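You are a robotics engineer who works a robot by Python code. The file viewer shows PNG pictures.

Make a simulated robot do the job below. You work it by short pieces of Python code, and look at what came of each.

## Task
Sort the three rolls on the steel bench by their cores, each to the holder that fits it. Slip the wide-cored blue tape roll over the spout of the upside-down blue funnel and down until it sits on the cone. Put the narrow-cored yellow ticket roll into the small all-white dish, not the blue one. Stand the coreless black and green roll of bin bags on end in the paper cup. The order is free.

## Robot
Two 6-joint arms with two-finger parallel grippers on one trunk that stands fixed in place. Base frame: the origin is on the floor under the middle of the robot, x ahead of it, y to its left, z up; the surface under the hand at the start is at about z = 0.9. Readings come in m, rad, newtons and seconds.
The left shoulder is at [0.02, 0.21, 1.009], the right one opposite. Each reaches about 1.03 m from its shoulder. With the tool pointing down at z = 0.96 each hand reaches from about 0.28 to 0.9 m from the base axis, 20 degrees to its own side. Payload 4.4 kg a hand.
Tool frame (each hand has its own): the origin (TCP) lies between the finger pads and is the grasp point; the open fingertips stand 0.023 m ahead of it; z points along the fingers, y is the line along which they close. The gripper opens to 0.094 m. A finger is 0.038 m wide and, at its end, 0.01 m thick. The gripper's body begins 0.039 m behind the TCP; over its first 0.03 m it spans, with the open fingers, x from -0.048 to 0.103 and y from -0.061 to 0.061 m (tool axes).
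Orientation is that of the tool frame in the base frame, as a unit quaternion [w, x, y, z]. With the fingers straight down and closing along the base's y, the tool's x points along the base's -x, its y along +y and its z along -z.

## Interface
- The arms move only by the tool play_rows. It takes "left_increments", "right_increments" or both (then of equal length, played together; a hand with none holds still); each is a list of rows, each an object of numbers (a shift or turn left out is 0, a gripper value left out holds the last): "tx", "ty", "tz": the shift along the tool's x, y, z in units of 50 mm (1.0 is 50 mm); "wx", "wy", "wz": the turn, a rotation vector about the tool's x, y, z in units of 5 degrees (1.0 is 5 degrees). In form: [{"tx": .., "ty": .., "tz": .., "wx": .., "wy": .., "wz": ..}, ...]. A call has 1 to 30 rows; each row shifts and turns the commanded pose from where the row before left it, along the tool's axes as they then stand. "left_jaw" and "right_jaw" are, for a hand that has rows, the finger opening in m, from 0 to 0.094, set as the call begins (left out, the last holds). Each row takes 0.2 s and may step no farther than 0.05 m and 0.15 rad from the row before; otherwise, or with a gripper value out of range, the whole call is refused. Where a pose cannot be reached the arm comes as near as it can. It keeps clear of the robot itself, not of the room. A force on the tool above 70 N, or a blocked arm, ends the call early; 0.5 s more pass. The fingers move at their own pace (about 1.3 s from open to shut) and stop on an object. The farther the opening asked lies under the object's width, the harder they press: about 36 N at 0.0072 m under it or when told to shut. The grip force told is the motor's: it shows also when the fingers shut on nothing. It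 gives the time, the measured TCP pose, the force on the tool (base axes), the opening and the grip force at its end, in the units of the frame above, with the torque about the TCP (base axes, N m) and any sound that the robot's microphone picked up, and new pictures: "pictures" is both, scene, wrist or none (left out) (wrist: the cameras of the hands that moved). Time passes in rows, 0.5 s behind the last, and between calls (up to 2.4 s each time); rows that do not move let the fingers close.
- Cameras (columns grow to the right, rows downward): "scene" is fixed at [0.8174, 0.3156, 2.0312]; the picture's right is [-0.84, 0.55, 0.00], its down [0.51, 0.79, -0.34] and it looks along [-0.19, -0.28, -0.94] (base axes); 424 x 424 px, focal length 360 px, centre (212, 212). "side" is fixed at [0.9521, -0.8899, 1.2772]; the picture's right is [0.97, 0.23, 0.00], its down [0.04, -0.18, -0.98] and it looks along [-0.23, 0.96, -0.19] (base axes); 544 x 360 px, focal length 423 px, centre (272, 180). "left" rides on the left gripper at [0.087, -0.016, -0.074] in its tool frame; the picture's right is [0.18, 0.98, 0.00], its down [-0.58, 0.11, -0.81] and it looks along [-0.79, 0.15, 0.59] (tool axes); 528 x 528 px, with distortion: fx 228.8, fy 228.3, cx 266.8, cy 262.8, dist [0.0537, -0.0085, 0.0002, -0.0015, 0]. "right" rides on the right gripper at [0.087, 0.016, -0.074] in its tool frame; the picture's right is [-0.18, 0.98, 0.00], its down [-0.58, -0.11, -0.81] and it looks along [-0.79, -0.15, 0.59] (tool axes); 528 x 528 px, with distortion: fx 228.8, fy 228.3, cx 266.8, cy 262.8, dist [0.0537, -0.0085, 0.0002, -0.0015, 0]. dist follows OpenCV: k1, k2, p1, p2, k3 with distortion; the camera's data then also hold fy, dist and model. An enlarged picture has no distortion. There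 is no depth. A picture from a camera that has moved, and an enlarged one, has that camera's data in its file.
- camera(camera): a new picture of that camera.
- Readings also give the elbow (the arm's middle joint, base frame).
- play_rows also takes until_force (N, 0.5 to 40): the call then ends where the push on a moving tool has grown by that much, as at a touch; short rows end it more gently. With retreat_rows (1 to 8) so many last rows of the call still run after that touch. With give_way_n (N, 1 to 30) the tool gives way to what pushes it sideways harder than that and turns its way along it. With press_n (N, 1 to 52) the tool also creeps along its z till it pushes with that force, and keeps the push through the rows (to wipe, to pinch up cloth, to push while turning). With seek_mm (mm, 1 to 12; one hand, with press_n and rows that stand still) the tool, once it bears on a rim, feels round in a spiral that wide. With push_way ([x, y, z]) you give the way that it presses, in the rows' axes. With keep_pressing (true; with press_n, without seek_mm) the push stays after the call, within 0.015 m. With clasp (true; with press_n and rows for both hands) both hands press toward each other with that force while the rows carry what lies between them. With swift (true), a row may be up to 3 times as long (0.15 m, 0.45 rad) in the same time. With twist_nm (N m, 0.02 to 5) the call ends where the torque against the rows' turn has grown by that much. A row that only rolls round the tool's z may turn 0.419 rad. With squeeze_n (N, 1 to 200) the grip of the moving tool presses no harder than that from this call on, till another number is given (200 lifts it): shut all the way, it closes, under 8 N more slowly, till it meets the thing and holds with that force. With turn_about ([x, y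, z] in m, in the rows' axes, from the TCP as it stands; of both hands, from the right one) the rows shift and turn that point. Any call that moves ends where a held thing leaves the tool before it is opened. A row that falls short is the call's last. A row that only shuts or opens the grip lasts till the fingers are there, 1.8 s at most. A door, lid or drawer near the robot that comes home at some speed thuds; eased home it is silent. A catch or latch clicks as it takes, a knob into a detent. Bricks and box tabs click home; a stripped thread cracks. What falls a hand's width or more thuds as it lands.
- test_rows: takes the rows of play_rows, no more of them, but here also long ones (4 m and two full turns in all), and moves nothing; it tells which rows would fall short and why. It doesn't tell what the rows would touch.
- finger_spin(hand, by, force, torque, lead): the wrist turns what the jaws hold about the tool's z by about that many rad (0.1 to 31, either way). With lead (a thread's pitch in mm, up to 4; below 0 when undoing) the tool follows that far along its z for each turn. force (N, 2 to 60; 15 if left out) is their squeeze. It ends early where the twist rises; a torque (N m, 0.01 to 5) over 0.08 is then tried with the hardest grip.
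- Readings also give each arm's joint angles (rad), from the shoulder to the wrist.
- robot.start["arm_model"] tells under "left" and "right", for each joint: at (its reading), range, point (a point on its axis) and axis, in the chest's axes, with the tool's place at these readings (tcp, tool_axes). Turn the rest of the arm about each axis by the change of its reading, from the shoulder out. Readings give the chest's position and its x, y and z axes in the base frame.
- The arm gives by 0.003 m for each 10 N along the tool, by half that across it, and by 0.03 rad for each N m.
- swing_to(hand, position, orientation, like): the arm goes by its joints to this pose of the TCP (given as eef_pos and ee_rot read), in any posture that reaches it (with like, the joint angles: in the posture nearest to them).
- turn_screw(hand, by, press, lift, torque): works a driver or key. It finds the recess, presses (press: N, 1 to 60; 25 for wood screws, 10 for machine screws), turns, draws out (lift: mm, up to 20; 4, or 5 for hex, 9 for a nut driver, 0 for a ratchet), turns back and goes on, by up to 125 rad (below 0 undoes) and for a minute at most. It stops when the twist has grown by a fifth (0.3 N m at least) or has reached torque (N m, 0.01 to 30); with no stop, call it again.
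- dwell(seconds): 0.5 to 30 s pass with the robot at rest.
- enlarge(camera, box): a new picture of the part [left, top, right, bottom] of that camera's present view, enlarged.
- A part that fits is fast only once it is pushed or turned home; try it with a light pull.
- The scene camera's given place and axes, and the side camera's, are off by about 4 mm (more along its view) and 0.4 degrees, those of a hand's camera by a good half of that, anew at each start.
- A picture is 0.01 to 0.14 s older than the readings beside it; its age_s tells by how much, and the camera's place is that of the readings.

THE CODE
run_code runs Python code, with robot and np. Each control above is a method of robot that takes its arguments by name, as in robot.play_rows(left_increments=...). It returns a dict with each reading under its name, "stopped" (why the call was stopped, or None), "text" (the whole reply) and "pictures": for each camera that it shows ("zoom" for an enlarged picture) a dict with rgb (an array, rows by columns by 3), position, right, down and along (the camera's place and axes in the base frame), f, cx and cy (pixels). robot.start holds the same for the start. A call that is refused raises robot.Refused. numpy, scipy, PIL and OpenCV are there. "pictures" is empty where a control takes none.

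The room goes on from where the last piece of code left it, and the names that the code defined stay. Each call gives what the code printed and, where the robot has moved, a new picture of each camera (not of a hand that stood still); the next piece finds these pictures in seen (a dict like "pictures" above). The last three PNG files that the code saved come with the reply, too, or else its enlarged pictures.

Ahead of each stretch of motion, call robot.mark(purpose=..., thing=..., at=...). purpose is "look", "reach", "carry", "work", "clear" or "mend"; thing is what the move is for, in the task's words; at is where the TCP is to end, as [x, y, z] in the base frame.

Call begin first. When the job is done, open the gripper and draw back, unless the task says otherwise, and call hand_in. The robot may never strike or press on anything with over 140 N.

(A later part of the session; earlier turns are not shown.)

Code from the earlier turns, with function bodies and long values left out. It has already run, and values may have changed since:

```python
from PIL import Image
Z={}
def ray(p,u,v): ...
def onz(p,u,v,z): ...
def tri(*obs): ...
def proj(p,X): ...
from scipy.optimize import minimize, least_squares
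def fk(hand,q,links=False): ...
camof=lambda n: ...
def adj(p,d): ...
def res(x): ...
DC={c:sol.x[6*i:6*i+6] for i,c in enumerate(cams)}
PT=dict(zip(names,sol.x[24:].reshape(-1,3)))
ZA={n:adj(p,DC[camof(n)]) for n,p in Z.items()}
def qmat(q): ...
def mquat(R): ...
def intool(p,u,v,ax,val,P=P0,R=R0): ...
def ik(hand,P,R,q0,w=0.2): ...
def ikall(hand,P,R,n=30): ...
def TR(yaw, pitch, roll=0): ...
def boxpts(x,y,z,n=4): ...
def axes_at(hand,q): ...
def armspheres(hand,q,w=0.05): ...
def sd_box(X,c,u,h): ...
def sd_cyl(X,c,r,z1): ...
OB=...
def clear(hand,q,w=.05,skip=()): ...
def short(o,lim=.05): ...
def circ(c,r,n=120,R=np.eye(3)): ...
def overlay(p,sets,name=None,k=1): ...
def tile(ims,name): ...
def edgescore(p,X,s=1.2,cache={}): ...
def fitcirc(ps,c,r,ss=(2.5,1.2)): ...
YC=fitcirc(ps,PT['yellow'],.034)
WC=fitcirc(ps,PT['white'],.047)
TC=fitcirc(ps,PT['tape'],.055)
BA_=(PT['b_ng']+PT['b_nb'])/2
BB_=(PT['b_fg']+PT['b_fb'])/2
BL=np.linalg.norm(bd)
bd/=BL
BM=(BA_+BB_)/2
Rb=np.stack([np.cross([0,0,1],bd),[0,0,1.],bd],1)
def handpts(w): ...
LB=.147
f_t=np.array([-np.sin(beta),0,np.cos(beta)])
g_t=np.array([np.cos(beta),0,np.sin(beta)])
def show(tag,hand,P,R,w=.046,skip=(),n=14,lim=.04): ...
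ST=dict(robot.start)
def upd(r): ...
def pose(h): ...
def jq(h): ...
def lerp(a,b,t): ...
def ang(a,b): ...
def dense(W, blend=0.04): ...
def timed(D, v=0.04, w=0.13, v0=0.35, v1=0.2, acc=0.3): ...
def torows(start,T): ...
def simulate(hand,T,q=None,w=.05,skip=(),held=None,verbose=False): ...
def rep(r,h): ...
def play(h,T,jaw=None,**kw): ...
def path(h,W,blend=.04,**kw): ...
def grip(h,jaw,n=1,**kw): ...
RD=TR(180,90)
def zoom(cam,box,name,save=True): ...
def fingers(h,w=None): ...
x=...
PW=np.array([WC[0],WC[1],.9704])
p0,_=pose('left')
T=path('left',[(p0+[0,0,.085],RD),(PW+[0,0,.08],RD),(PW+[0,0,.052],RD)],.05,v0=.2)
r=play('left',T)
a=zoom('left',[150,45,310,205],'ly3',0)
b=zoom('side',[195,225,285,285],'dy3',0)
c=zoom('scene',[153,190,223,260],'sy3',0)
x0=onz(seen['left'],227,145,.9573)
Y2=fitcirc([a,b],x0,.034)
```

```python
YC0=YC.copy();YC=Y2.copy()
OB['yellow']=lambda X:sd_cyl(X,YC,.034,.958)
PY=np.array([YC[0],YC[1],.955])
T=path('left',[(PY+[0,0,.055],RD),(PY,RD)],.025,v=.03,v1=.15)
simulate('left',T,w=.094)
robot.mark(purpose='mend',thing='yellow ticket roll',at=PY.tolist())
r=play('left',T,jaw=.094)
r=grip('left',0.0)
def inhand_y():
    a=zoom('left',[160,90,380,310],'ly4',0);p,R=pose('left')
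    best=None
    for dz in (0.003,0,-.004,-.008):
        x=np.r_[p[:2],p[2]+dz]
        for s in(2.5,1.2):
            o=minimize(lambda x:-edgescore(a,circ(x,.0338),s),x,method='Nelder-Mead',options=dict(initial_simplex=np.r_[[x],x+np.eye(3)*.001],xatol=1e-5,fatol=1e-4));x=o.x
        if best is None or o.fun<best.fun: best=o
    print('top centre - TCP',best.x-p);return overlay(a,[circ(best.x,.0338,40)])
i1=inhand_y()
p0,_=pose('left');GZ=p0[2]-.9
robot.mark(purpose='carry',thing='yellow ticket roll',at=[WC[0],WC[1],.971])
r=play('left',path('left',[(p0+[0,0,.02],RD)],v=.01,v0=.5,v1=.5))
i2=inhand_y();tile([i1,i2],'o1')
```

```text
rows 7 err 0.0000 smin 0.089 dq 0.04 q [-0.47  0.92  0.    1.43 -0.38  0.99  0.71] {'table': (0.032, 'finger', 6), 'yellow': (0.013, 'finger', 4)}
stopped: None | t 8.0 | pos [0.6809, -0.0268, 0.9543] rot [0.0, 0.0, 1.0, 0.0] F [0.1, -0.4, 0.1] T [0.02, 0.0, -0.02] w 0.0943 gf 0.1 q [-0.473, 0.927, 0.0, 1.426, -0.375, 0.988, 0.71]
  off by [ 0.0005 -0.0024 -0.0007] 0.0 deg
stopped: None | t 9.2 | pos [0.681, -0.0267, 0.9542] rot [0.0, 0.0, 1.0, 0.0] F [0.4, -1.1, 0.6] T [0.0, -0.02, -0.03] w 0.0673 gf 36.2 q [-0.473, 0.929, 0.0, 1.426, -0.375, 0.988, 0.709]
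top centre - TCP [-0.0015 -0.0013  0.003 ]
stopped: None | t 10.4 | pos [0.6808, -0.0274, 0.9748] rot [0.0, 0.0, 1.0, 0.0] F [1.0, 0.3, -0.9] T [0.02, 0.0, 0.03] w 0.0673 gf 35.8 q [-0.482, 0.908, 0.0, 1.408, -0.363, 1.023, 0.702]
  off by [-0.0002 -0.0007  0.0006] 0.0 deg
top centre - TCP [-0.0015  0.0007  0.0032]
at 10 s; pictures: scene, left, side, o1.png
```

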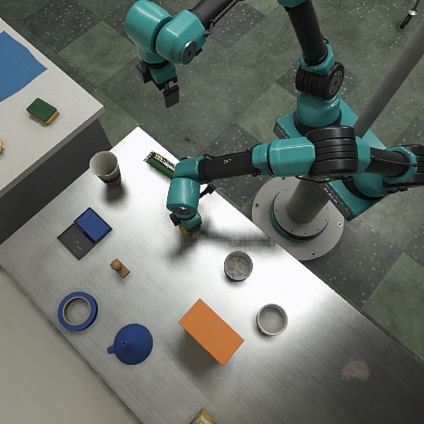

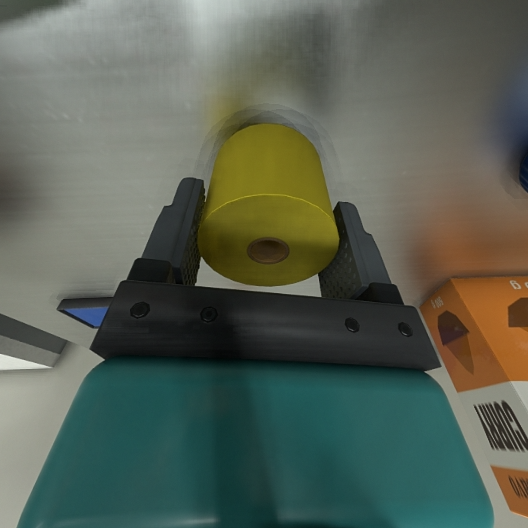

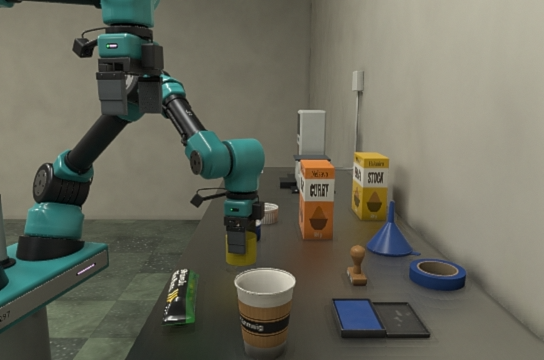

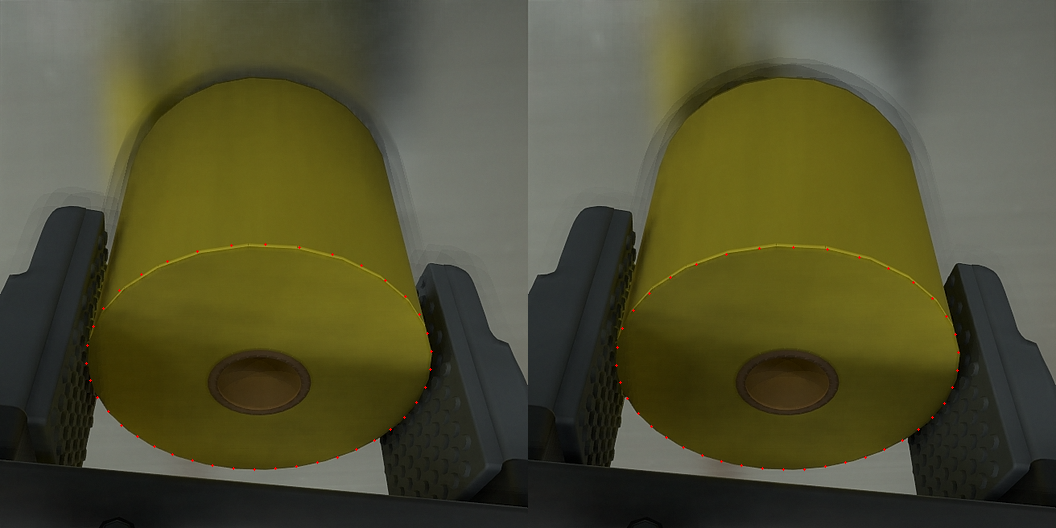

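```python
p0,_=pose('left')
PW=np.array([WC[0]+.001,WC[1],.971])
T=path('left',[(np.r_[p0[:2],1.032],RD),(np.r_[PW[:2],1.032],RD),(np.r_[PW[:2],1.01],RD)],.04,v=.035,v0=.25)
simulate('left',T,w=.068,skip=('yellow',),held=(circ([0,0,.0545],.034,16),0))
r=play('left',T)
i2=inhand_y()
a=zoom('left',[130,30,410,310],'lw2',0);b=zoom('side',[219,174,309,234],'dw2',0)
p,R=pose('left')
tile([overlay(q,[circ(WC[:3],WC[3],40),circ(p+[-.001,0,-.0545],.034,40)]) for q in(a,b)],'o1')
```

```text
rows 17 err 0.0000 smin 0.091 dq 0.05 q [ 0.02  0.53  0.    1.67 -0.43  0.97  0.23] {'held-table': (0.028, '', 0), 'held-bluedish': (0.033, '', 6), 'held-whitedish': (0.011, '', 16)}
stopped: None | t 14.2 | pos [0.6326, 0.3586, 1.0093] rot [0.0, 0.0, 1.0, 0.0] F [0.5, -0.5, -1.4] T [0.01, -0.02, -0.02] w 0.0673 gf 35.8 q [0.023, 0.538, 0.0, 1.672, -0.429, 0.969, 0.227]
  off by [ 0.0003  0.0017 -0.0007] 0.0 deg
top centre - TCP [-0.0012 -0.0016  0.0008]
at 14 s; pictures: scene, left, side, o1.png
```

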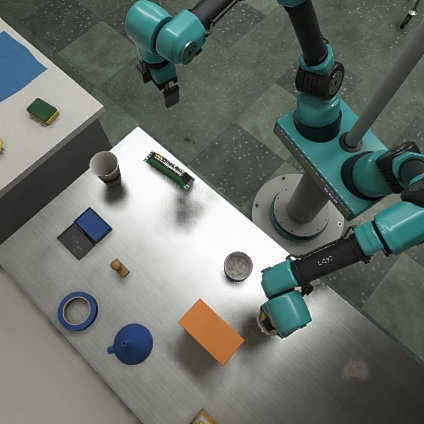

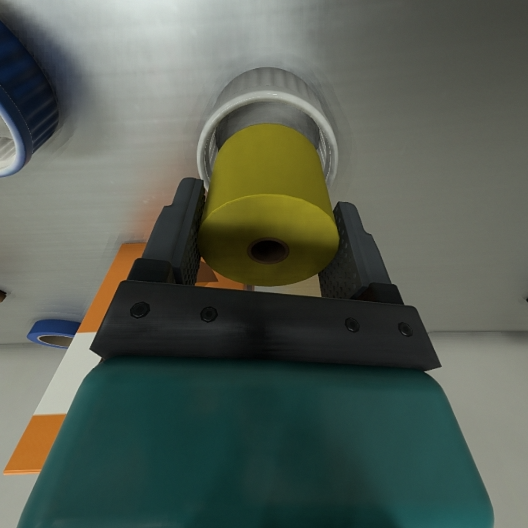

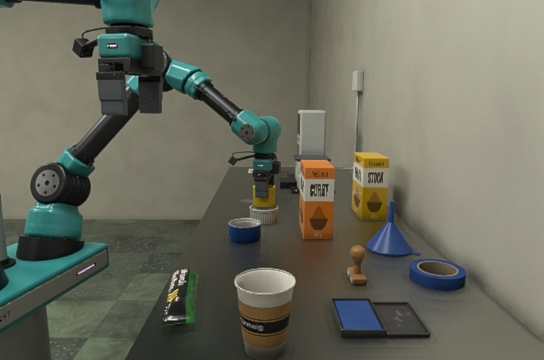

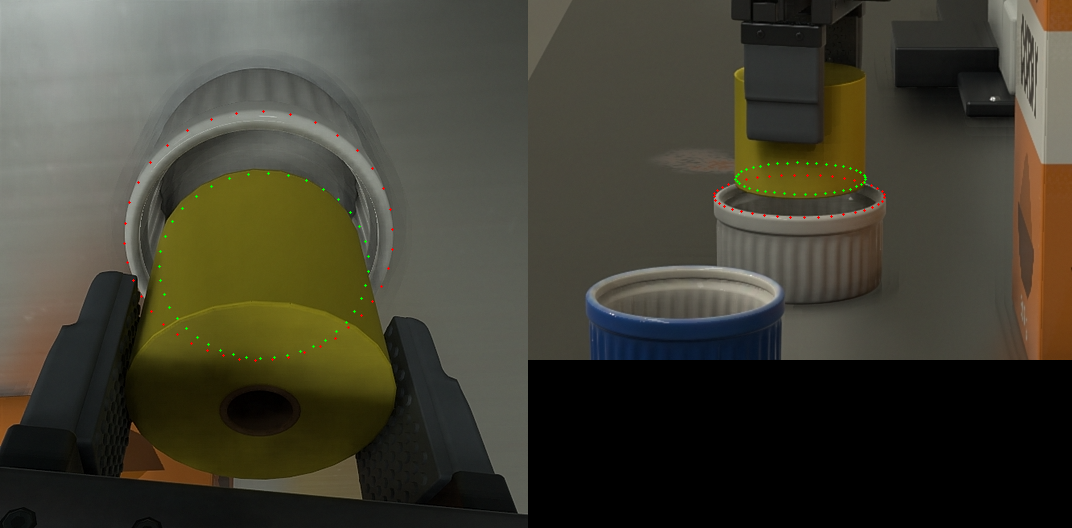

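```python
p0,_=pose('left')
T=path('left',[(np.array([p0[0],p0[1]-.0005,.9695]),RD)],v=.008,v0=.8,v1=.4)
r=play('left',T,until_force=4)
b=zoom('side',[219,184,309,244],'dw2')
```

```text
stopped: None | t 16.3 | pos [0.6321, 0.357, 0.9685] rot [0.0, 0.0, 1.0, 0.0] F [-0.5, 0.9, -1.1] T [-0.01, 0.0, -0.01] w 0.0673 gf 36.2 q [0.045, 0.578, 0.0, 1.714, -0.457, 0.888, 0.251]
  off by [-0.0005 -0.0011 -0.001 ] 0.0 deg
at 16 s; pictures: scene, left, side, dw2.png
```

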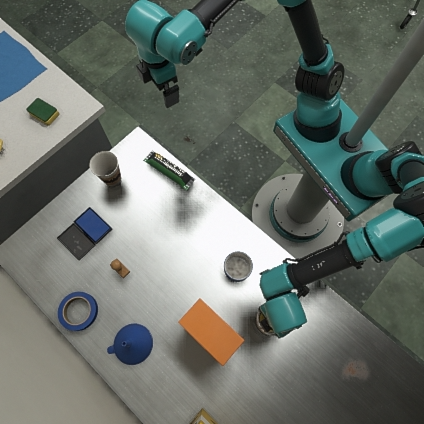

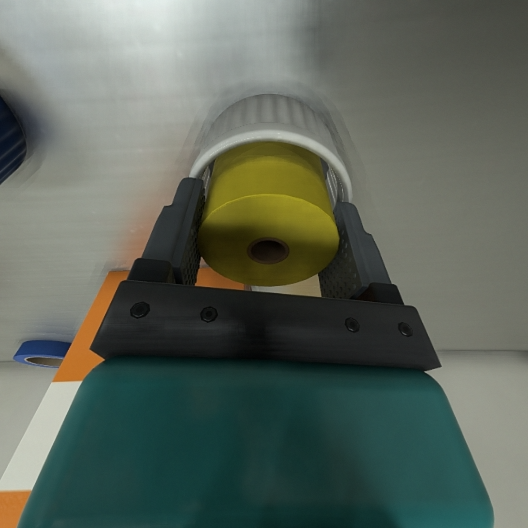

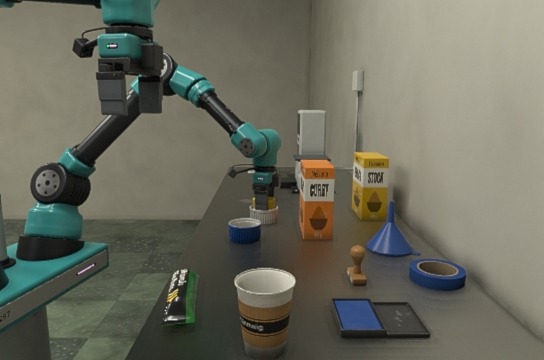

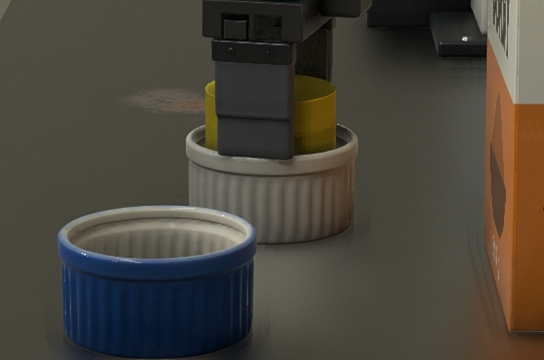

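```python
PWAIT=np.array([.52,.33,1.10])
robot.mark(purpose='clear',thing='yellow ticket roll',at=PWAIT.tolist())
r=grip('left',.080)
p0,_=pose('left')
T=path('left',[(p0+[0,0,.09],RD),(PWAIT,RD)],.05,v0=.25)
r=play('left',T)
OB['yellow']=lambda X:sd_cyl(X,WC,.036,.963)
a=zoom('scene',[237,285,307,355],'sw2',0);b=zoom('side',[219,184,309,244],'dw2',0);tile([a['rgb'],b['rgb']],'o1')
```

```text
stopped: None | t 16.9 | pos [0.6322, 0.3569, 0.9686] rot [0.0, 0.0, 1.0, 0.0] F [-0.2, -1.4, 0.0] T [-0.01, -0.03, 0.03] w 0.0803 gf 0.0 q [0.045, 0.578, 0.0, 1.714, -0.457, 0.888, 0.251]
stopped: None | t 19.1 | pos [0.5205, 0.331, 1.1006] rot [0.001, 0.0, 1.0, 0.0] F [0.0, -0.9, -0.1] T [0.0, -0.04, 0.03] w 0.0803 gf 0.0 q [-0.087, 0.239, 0.0, 1.927, -0.407, 1.044, 0.304]
  off by [0.0005 0.001  0.0006] 0.11 deg
at 19 s; pictures: scene, left, side, o1.png
```

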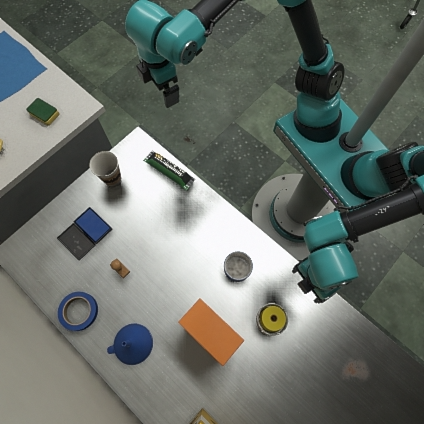

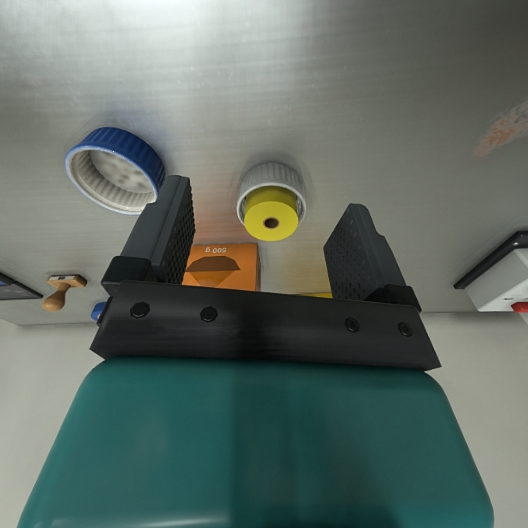

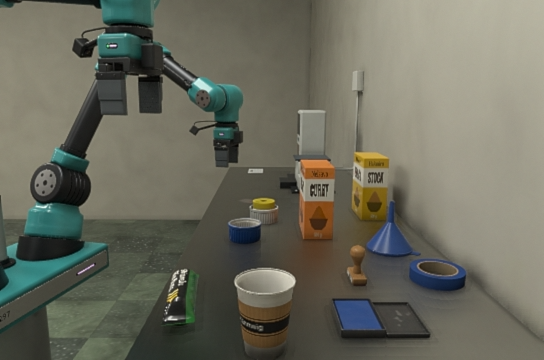

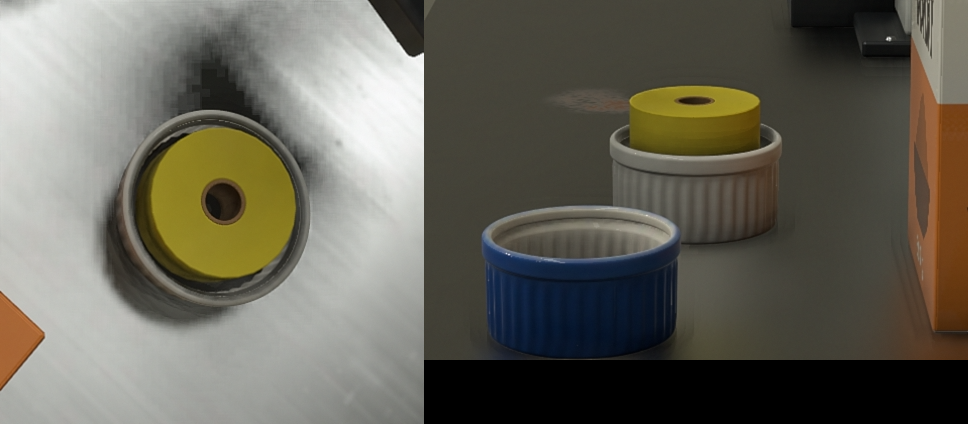

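```python
OFF=.012;TIP=LB*f_t+OFF*g_t
def bagpts(TIP=None):
    TIP=globals()['TIP'] if TIP is None else TIP
    yv=np.array([0,1.,0])
    X=[TIP-f_t*s for s in np.linspace(.04,.15,8)];r=[.0235]*8
    for s in(0,.012,.178,.19):
        for y in(-.026,0,.026): X.append(TIP-f_t*s+y*yv);r.append(.001)
    return np.array(X),np.array(r)
def tipP(X,R): return (np.array(X,float)-R@TIP,R)
hb=np.degrees(np.arctan2(bd[1],bd[0]))
RG=TR(hb,45,180);PG=BM+bd*BL/2-RG@TIP;print(PG)
Ta=path('right',[(PG+[-.012,.03,.13],RG),(PG+[0,0,.035],RG)],.07,v=.04,w=.14,v1=.2)
Qa=simulate('right',Ta,w=.08)
qg=ik('right',PG,RG,Qa[-1])[0]
RH=TR(0,10);PH,_=tipP([TC[0]-.012,TC[1],.95],RH);print(PH)
qh=ik('right',PH,RH,[-.22,1.35,0,.71,-2.4,.42,-1.0])[0];print(qh)
W=[(PG,RG),(PG+[0,0,.07],RG),(np.array([.68,-.12,1.09]),TR(-48,35,125)),(np.array([.80,-.04,1.10]),TR(-22,22,50)),(np.array([.92,.012,1.085]),TR(-3,12,3)),(PH,RH)]
Tb=timed(dense(W,.08),v=.04,w=.14)
Qb=simulate('right',Tb,q=qg,w=.046,held=bagpts(),verbose=True)
```

```text
[ 0.6131 -0.183   0.9345]
rows 16 err 0.0000 smin 0.097 dq 0.22 q [-0.32  0.69  0.    2.06 -1.36  1.17  2.58] {}
[0.9946 0.02   1.0635]
[-0.2398  1.306   0.      0.7235 -2.3201  0.4096 -1.083 ]
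0 [ 0.613 -0.183  0.948] [-0.3   0.72  0.    2.07 -1.39  1.15  2.63] 0.0 0.098 {'table': (0.019, 'finger'), 'held-table': (0.013, '')}
1 [ 0.613 -0.183  0.974] [-0.32  0.69  0.    2.06 -1.35  1.17  2.57] 0.0 0.1 {}
2 [ 0.619 -0.177  1.004] [-0.35  0.66  0.    2.03 -1.34  1.2   2.42] 0.0 0.103 {}
3 [ 0.627 -0.17   1.02 ] [-0.36  0.66  0.    2.01 -1.36  1.23  2.28] 0.0 0.104 {}
4 [ 0.634 -0.163  1.031] [-0.38  0.66  0.    1.99 -1.38  1.24  2.15] 0.0 0.105 {}
5 [ 0.642 -0.156  1.041] [-0.39  0.66  0.    1.98 -1.41  1.24  2.01] 0.0 0.105 {}
6 [ 0.649 -0.149  1.05 ] [-0.39  0.66  0.    1.96 -1.44  1.24  1.88] 0.0 0.105 {}
7 [ 0.656 -0.142  1.06 ] [-0.4   0.66  0.    1.95 -1.47  1.24  1.74] 0.0 0.104 {}
8 [ 0.664 -0.135  1.069] [-0.41  0.66  0.    1.93 -1.5   1.23  1.61] 0.0 0.103 {}
9 [ 0.672 -0.128  1.077] [-0.41  0.66  0.    1.92 -1.52  1.22  1.47] 0.0 0.103 {}
10 [ 0.681 -0.121  1.083] [-0.41  0.67  0.    1.9  -1.56  1.21  1.34] 0.0 0.102 {}
11 [ 0.69  -0.114  1.088] [-0.42  0.68  0.    1.88 -1.59  1.2   1.21] 0.0 0.101 {}
12 [ 0.7   -0.107  1.091] [-0.42  0.69  0.    1.86 -1.63  1.2   1.09] 0.0 0.101 {}
13 [ 0.711 -0.1    1.093] [-0.41  0.7   0.    1.84 -1.68  1.19  0.97] 0.0 0.101 {}
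14 [ 0.721 -0.093  1.093] [-0.41  0.72  0.    1.82 -1.73  1.19  0.85] 0.0 0.1 {}
15 [ 0.732 -0.086  1.094] [-0.4   0.74  0.    1.8  -1.78  1.17  0.74] 0.0 0.1 {}
16 [ 0.742 -0.079  1.095] [-0.4   0.75  0.    1.78 -1.83  1.15  0.62] 0.0 0.099 {}
17 [ 0.753 -0.072  1.096] [-0.39  0.76  0.    1.76 -1.87  1.13  0.5 ] 0.0 0.097 {}
18 [ 0.763 -0.065  1.097] [-0.38  0.78  0.    1.74 -1.92  1.1   0.37] 0.0 0.095 {}
19 [ 0.774 -0.058  1.098] [-0.38  0.79  0.    1.72 -1.95  1.06  0.25] 0.0 0.093 {}
20 [ 0.785 -0.051  1.098] [-0.37  0.8   0.    1.69 -1.99  1.02  0.12] 0.0 0.091 {}
21 [ 0.798 -0.043  1.098] [-0.36  0.82  0.    1.65 -2.03  0.99  0.  ] 0.0 0.089 {}
22 [ 0.812 -0.036  1.098] [-0.35  0.84  0.    1.61 -2.08  0.95 -0.12] 0.0 0.086 {'held-stamp': (0.016, '')}
23 [ 0.827 -0.029  1.096] [-0.34  0.87  0.    1.57 -2.13  0.92 -0.23] 0.0 0.084 {'held-stamp': (0.005, '')}
24 [ 0.843 -0.021  1.095] [-0.33  0.9   0.    1.52 -2.19  0.88 -0.34] 0.0 0.083 {'held-stamp': (-0.006, '')}
25 [ 0.86  -0.014  1.093] [-0.31  0.93  0.    1.46 -2.25  0.84 -0.45] 0.0 0.08 {'held-stamp': (-0.002, '')}
26 [ 0.877 -0.007  1.09 ] [-0.3   0.96  0.    1.4  -2.31  0.79 -0.55] 0.0 0.077 {'held-stamp': (0.006, '')}
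27 [0.895 0.001 1.088] [-0.29  1.    0.    1.32 -2.37  0.73 -0.66] 0.0 0.073 {'held-stamp': (0.015, '')}
28 [0.919 0.008 1.084] [-0.27  1.05  0.    1.21 -2.41  0.64 -0.78] 0.0 0.066 {}
29 [0.948 0.015 1.077] [-0.25  1.13  0.    1.06 -2.43  0.55 -0.89] 0.0 0.057 {}
30 [0.971 0.017 1.07 ] [-0.25  1.21  0.    0.91 -2.4   0.49 -0.96] 0.0 0.049 {}
31 [0.987 0.019 1.066] [-0.24  1.27  0.    0.79 -2.36  0.44 -1.03] 0.0 0.042 {}
32 [0.995 0.02  1.064] [-0.24  1.31  0.    0.72 -2.32  0.41 -1.08] 0.0 0.037 {}
rows 33 err 0.0000 smin 0.037 dq 0.15 q [-0.24  1.31  0.    0.72 -2.32  0.41 -1.08] {'table': (0.019, 'finger', 0), 'held-table': (0.013, '', 0), 'held-stamp': (-0.006, '', 24)}
at 19 s; pictures: none, as the robot has not moved
```

```python
print(robot.test_rows(right_increments=torows(pose('right'),Ta))['text'])
robot.mark(purpose='reach',thing='roll of bin bags',at=PG.tolist())
r=play('right',Ta,jaw=.08)
a=zoom('right',[110,40,430,360],'rb',0);b=zoom('side',[110,200,290,340],'db',0)
p,R=pose('right')
rollpts=np.concatenate([circ(BM+bd*s,.0235,24,Rb) for s in(-.06,0,.06)]+[np.array([PT[k] for k in('b_ng','b_nb','b_fg','b_fb')])])
tile([overlay(q,[rollpts,fingers('right'),handpts(.08)['cam']@R.T+p]) for q in(a,b)],'o1')
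```

```text
every row is in reach
stopped: None | t 22.8 | pos [0.6113, -0.1844, 0.9686] rot [0.314, 0.525, 0.76, -0.217] F [0.0, -0.5, -0.3] T [-0.01, 0.04, 0.04] w 0.08 gf 0.1 q [-0.316, 0.693, 0.0, 2.065, -1.363, 1.166, 2.587]
  off by [-0.0018 -0.0014 -0.0009] 0.11 deg
at 23 s; pictures: scene, right, side, o1.png
```

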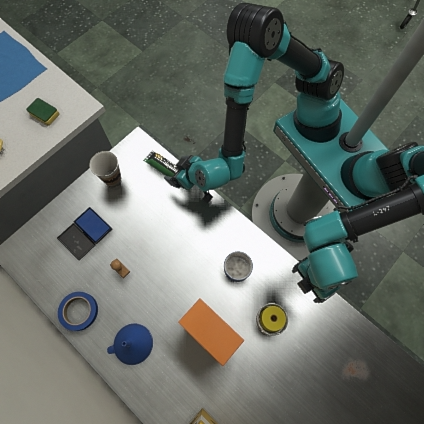

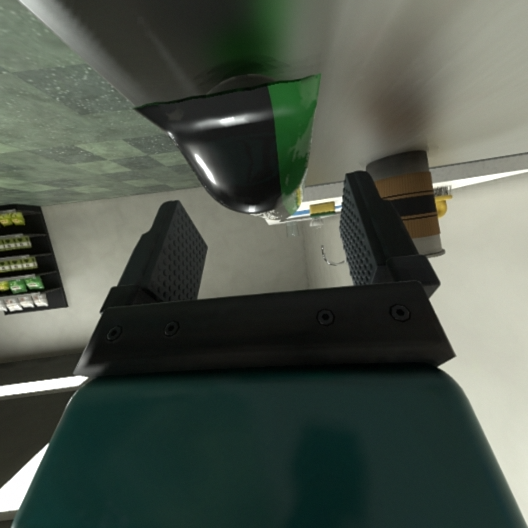

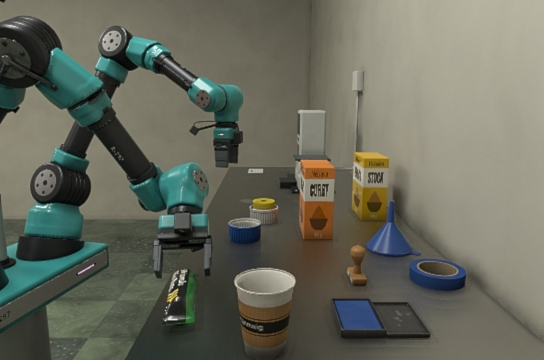

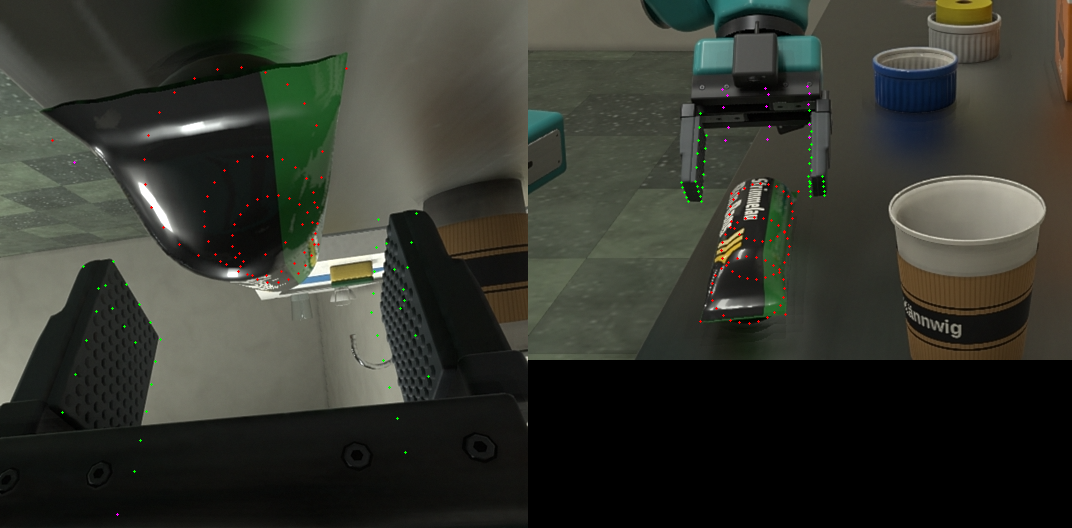

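```python
c1=tri((a,42,109),(ZA['s4'],369,265),(ZA['r1'],422,41));c2=tri((a,347,54),(ZA['s4'],312,336),(ZA['r1'],448,181),(ZA['d4'],328,78))
print(c1,c2,PT['b_fb'],PT['b_fg'])
print(onz(a,42,109,.923),onz(a,347,54,.923))
Bn=(c1[0]+c2[0])/2;print('end B',Bn,'old',BB_)
bd2=BA_-Bn;bd2[2]=0;print(np.linalg.norm(bd2),np.degrees(np.arctan2(bd2[1],bd2[0])))
p,R=pose('right');print('lateral',(Bn-p)@R[:,1],(BA_-p)@R[:,1])
```

```text
(array([ 0.5731, -0.1515,  0.9205]), [0.0013, 0.0016, 0.0013]) (array([ 0.622 , -0.1327,  0.9223]), [0.0009, 0.0006, 0.0004, 0.001]) [ 0.5733 -0.1516  0.9245] [ 0.622  -0.133   0.9232]
[ 0.5741 -0.1437  0.923 ] [ 0.6205 -0.1298  0.923 ]
end B [ 0.5976 -0.1421  0.9214] old [ 0.5977 -0.1423  0.9238]
0.19074535339587054 -69.2066470577533
lateral 0.0021149068484648944 0.002345366822038518
at 23 s; pictures: none, as the robot has not moved
```

```python
T=path('right',[(PG+[0.0005,0,0],RG)],v=.008,v0=.8,v1=.5)
r=play('right',T,until_force=5)
if not r['stopped']: r=grip('right',0.0)
b=zoom('side',[110,220,290,340],'db')
```

```text
stopped: None | t 24.7 | pos [0.6146, -0.183, 0.9343] rot [0.315, 0.525, 0.76, -0.218] F [-0.3, 0.2, -0.8] T [-0.01, 0.01, 0.01] w 0.08 gf 0.0 q [-0.29, 0.749, 0.0, 2.07, -1.412, 1.145, 2.649]
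  off by [ 0.001  -0.     -0.0002] 0.09 deg
stopped: None | t 25.9 | pos [0.6145, -0.1831, 0.9345] rot [0.315, 0.525, 0.76, -0.218] F [0.1, 0.4, 0.3] T [0.01, -0.02, 0.03] w 0.0501 gf 36.2 q [-0.29, 0.749, 0.0, 2.07, -1.414, 1.145, 2.649]
at 26 s; pictures: scene, right, side, db.png
```

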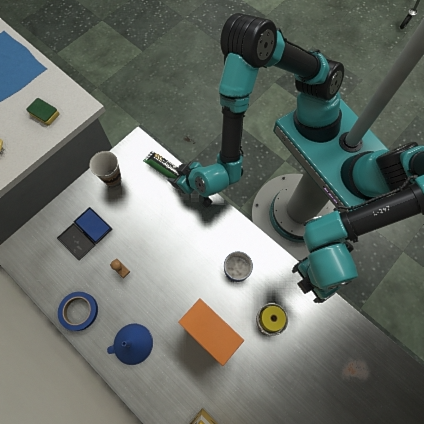

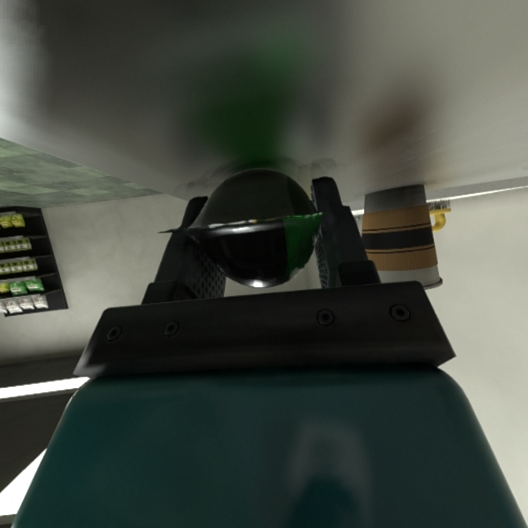

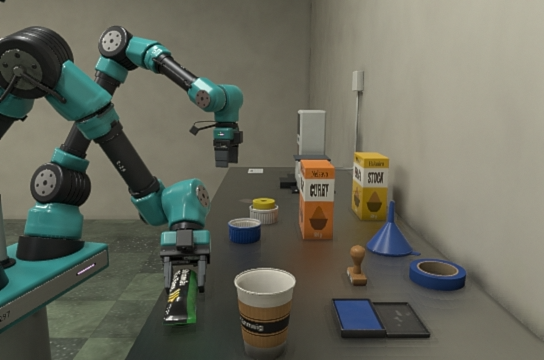

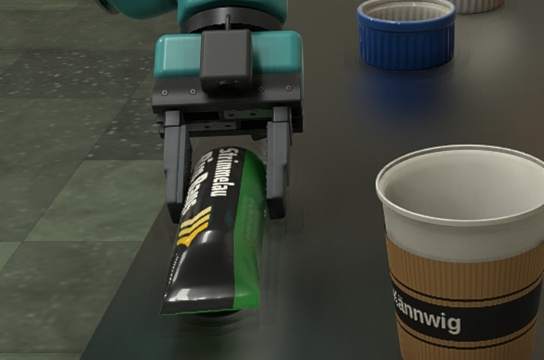

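```python
a0=zoom('right',[140,130,380,370],'rb0',0)
p0,R0_=pose('right')
robot.mark(purpose='carry',thing='roll of bin bags, as a rake to the blue tape roll',at=PH.tolist())
r=play('right',path('right',[(p0+[0,0,.03],RG)],v=.012,v0=.5,v1=.6))
a=zoom('right',[140,130,380,370],'rb1',0);b=zoom('side',[110,220,290,340],'db',0)
p,R=pose('right')
tile([a0['rgb'],a['rgb'],overlay(b,[bagpts()[0]@R.T+p])],'o1')
```

```text
stopped: None | t 27.2 | pos [0.6138, -0.1824, 0.9634] rot [0.314, 0.525, 0.761, -0.215] F [-0.2, 0.0, -2.8] T [0.13, 0.05, 0.0] w 0.0501 gf 35.8 q [-0.314, 0.702, 0.0, 2.059, -1.365, 1.161, 2.588]
  off by [-0.0007  0.0007 -0.0011] 0.3 deg
at 27 s; pictures: scene, right, side, o1.png
```

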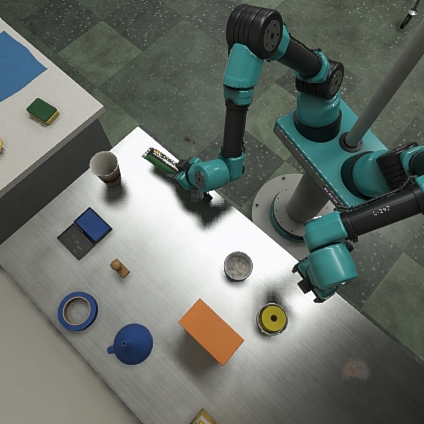

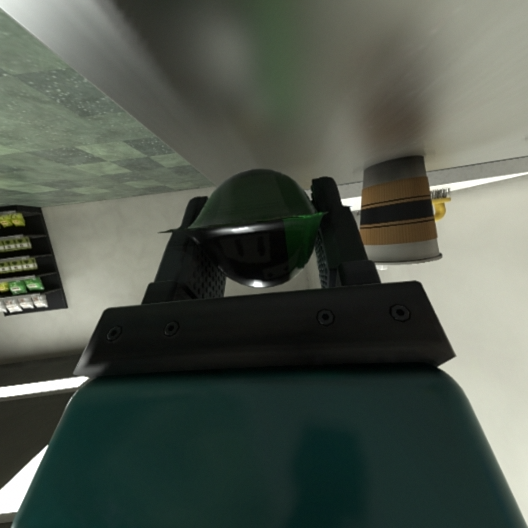

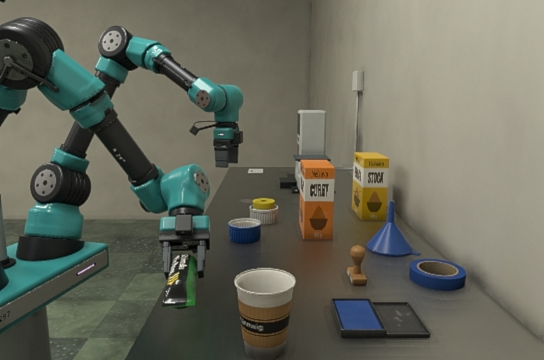

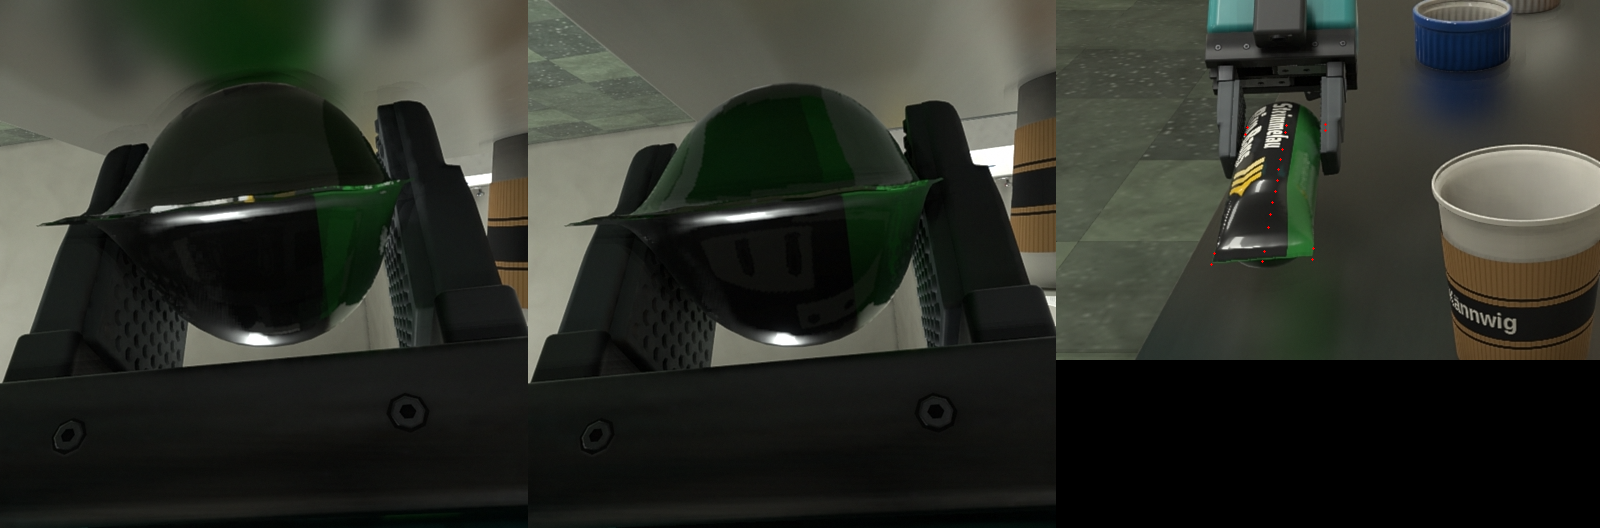

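```python
p0,_=pose('right')
RH=TR(0,10);PH,_=tipP([TC[0]-.012,TC[1],.945],RH)
W=[(p0+[.005,.005,.055],RG),(np.array([.68,-.11,1.10]),TR(-48,35,125)),(np.array([.80,-.01,1.13]),TR(-22,22,50)),(np.array([.93,.03,1.115]),TR(-2,12,3)),(PH+[-.004,0,.02],RH),(PH,RH)]
Tb=path('right',W,[.04,.08,.08,.06,.02],v=.04,w=.125,v0=.3,v1=.15)
Qb=simulate('right',Tb,w=.05,held=bagpts())
rows=torows(pose('right'),Tb);print(len(rows))
print(robot.test_rows(right_increments=torows(pose('right'),Tb[1::2]+[Tb[-1]]))['text'])
```

```text
rows 37 err 0.0000 smin 0.038 dq 0.15 q [-0.24  1.31  0.    0.73 -2.34  0.41 -1.07] {'held-table': (0.039, '', 0), 'held-stamp': (0.03, '', 27)}
37
every row is in reach
at 27 s; pictures: scene, side
```

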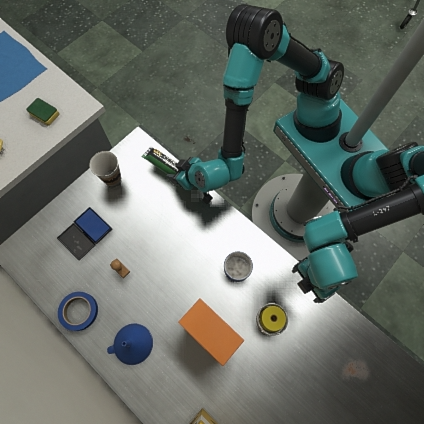

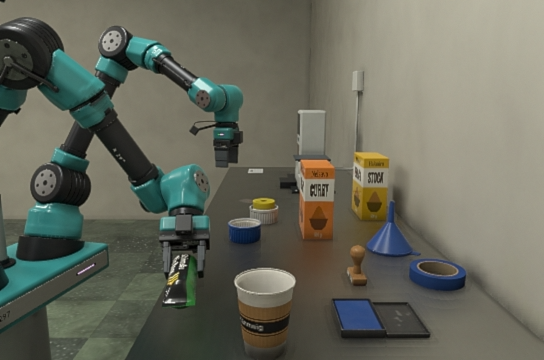

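```python
W=[(p0+[.015,.015,.06],TR(-66,44,168)),(np.array([.69,-.10,1.11]),TR(-46,34,118)),(np.array([.81,-.005,1.135]),TR(-22,22,55)),(np.array([.95,.028,1.115]),TR(-3,12,8)),(PH,RH)]
Tb=path('right',W,[.04,.08,.08,.05],v=.045,w=.143,v0=.4,v1=.2)
Qb=simulate('right',Tb,w=.05,held=bagpts())
if len(Tb)<=30:
    r=play('right',Tb)
    a=zoom('side',[330,170,490,300],'dh',0);b=zoom('scene',[40,230,180,370],'sh',0)
    p,R=pose('right')
    tile([overlay(q,[bagpts()[0]@R.T+p,circ(TC[:3],.038,30)]) for q in(a,b)],'o1')
```

```text
rows 31 err 0.0000 smin 0.038 dq 0.17 q [-0.24  1.31  0.    0.73 -2.34  0.41 -1.07] {}
at 27 s; pictures: none, as the robot has not moved
```

```python
Tb=path('right',W,[.04,.08,.08,.05],v=.047,w=.148,v0=.45,v1=.2)
Qb=simulate('right',Tb,w=.05,held=bagpts())
if len(Tb)<=30:
    r=play('right',Tb)
    a=zoom('side',[330,170,490,300],'dh',0);b=zoom('scene',[40,230,180,370],'sh',0)
    p,R=pose('right')
    tile([overlay(q,[bagpts()[0]@R.T+p,circ(TC[:3],.038,30)]) for q in(a,b)],'o1')
```

```text
rows 30 err 0.0000 smin 0.038 dq 0.17 q [-0.24  1.31  0.    0.73 -2.34  0.41 -1.07] {}
stopped: None | t 33.8 | pos [0.9949, 0.0205, 1.0591] rot [0.004, 0.766, 0.004, 0.643] F [0.7, 0.5, -2.6] T [0.0, 0.09, 0.01] w 0.0501 gf 35.3 q [-0.237, 1.312, 0.0, 0.721, -2.334, 0.414, -1.08]
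  off by [0.0003 0.0005 0.0006] 0.65 deg
at 34 s; pictures: scene, right, side, o1.png
```

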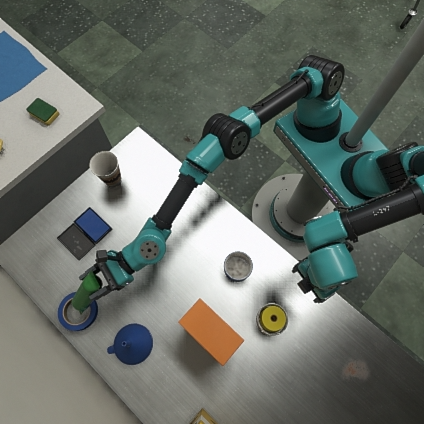

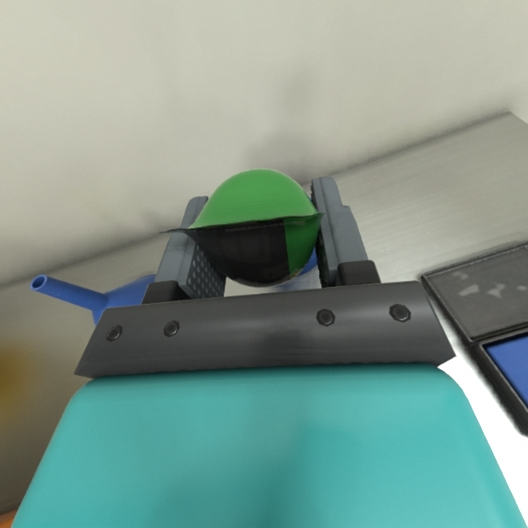

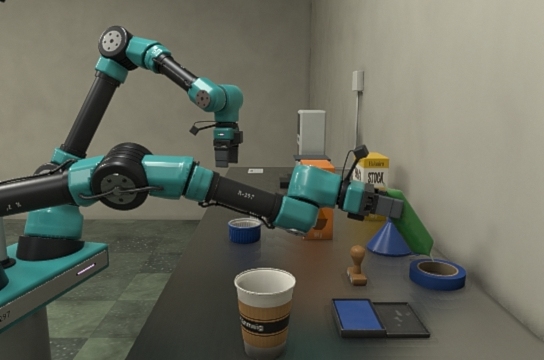

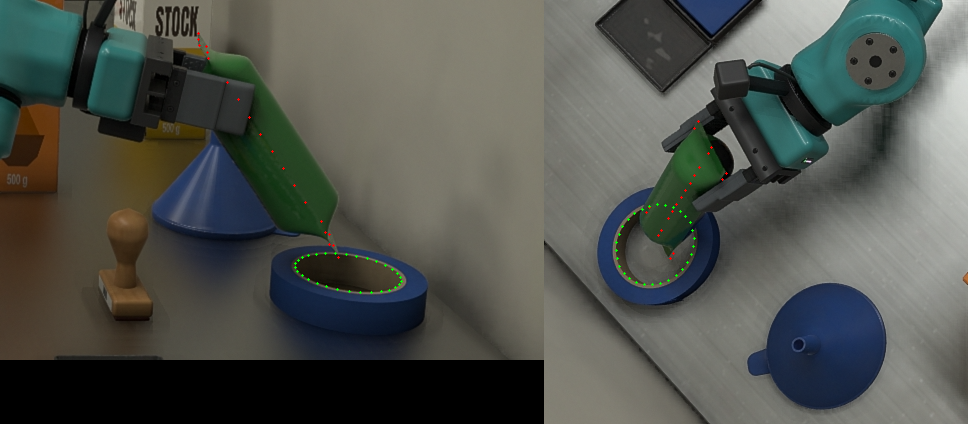

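```python
W=[tipP([1.102,TC[1],.93],RH),tipP([1.106,TC[1],.907],RH)]
T=path('right',W,.015,v=.006,v0=.8,v1=.6)
simulate('right',T,w=.05,held=bagpts())
print(robot.test_rows(right_increments=torows(pose('right'),T))['text'])
robot.mark(purpose='work',thing='blue tape roll, raked nearer with the roll of bin bags',at=W[-1][0].tolist())
r=play('right',T,until_force=3)
a=zoom('side',[330,190,490,300],'dh',0);b=zoom('scene',[40,250,160,370],'sh',0)
p,R=pose('right');print('tip',p+R@TIP)
tile([overlay(q,[bagpts()[0]@R.T+p,circ(TC[:3],.038,30)]) for q in(a,b)],'o1')
```

```text
rows 8 err 0.0000 smin 0.022 dq 0.04 q [-0.22  1.45  0.    0.52 -2.24  0.36 -1.18] {'table': (0.022, 'wrist', 7), 'stamp': (0.01, 'body', 7), 'held-table': (0.006, '', 7)}
every row is in reach
stopped: None | t 36.0 | pos [1.0123, 0.0199, 1.0195] rot [-0.002, 0.765, -0.002, 0.644] F [0.2, -0.2, -1.9] T [0.01, 0.05, 0.01] w 0.0501 gf 35.2 q [-0.223, 1.454, 0.0, 0.511, -2.236, 0.354, -1.176]
  off by [ 0.0004 -0.0001 -0.001 ] 0.37 deg
tip [1.1068 0.0205 0.9063]
at 36 s; pictures: scene, right, side, o1.png
```

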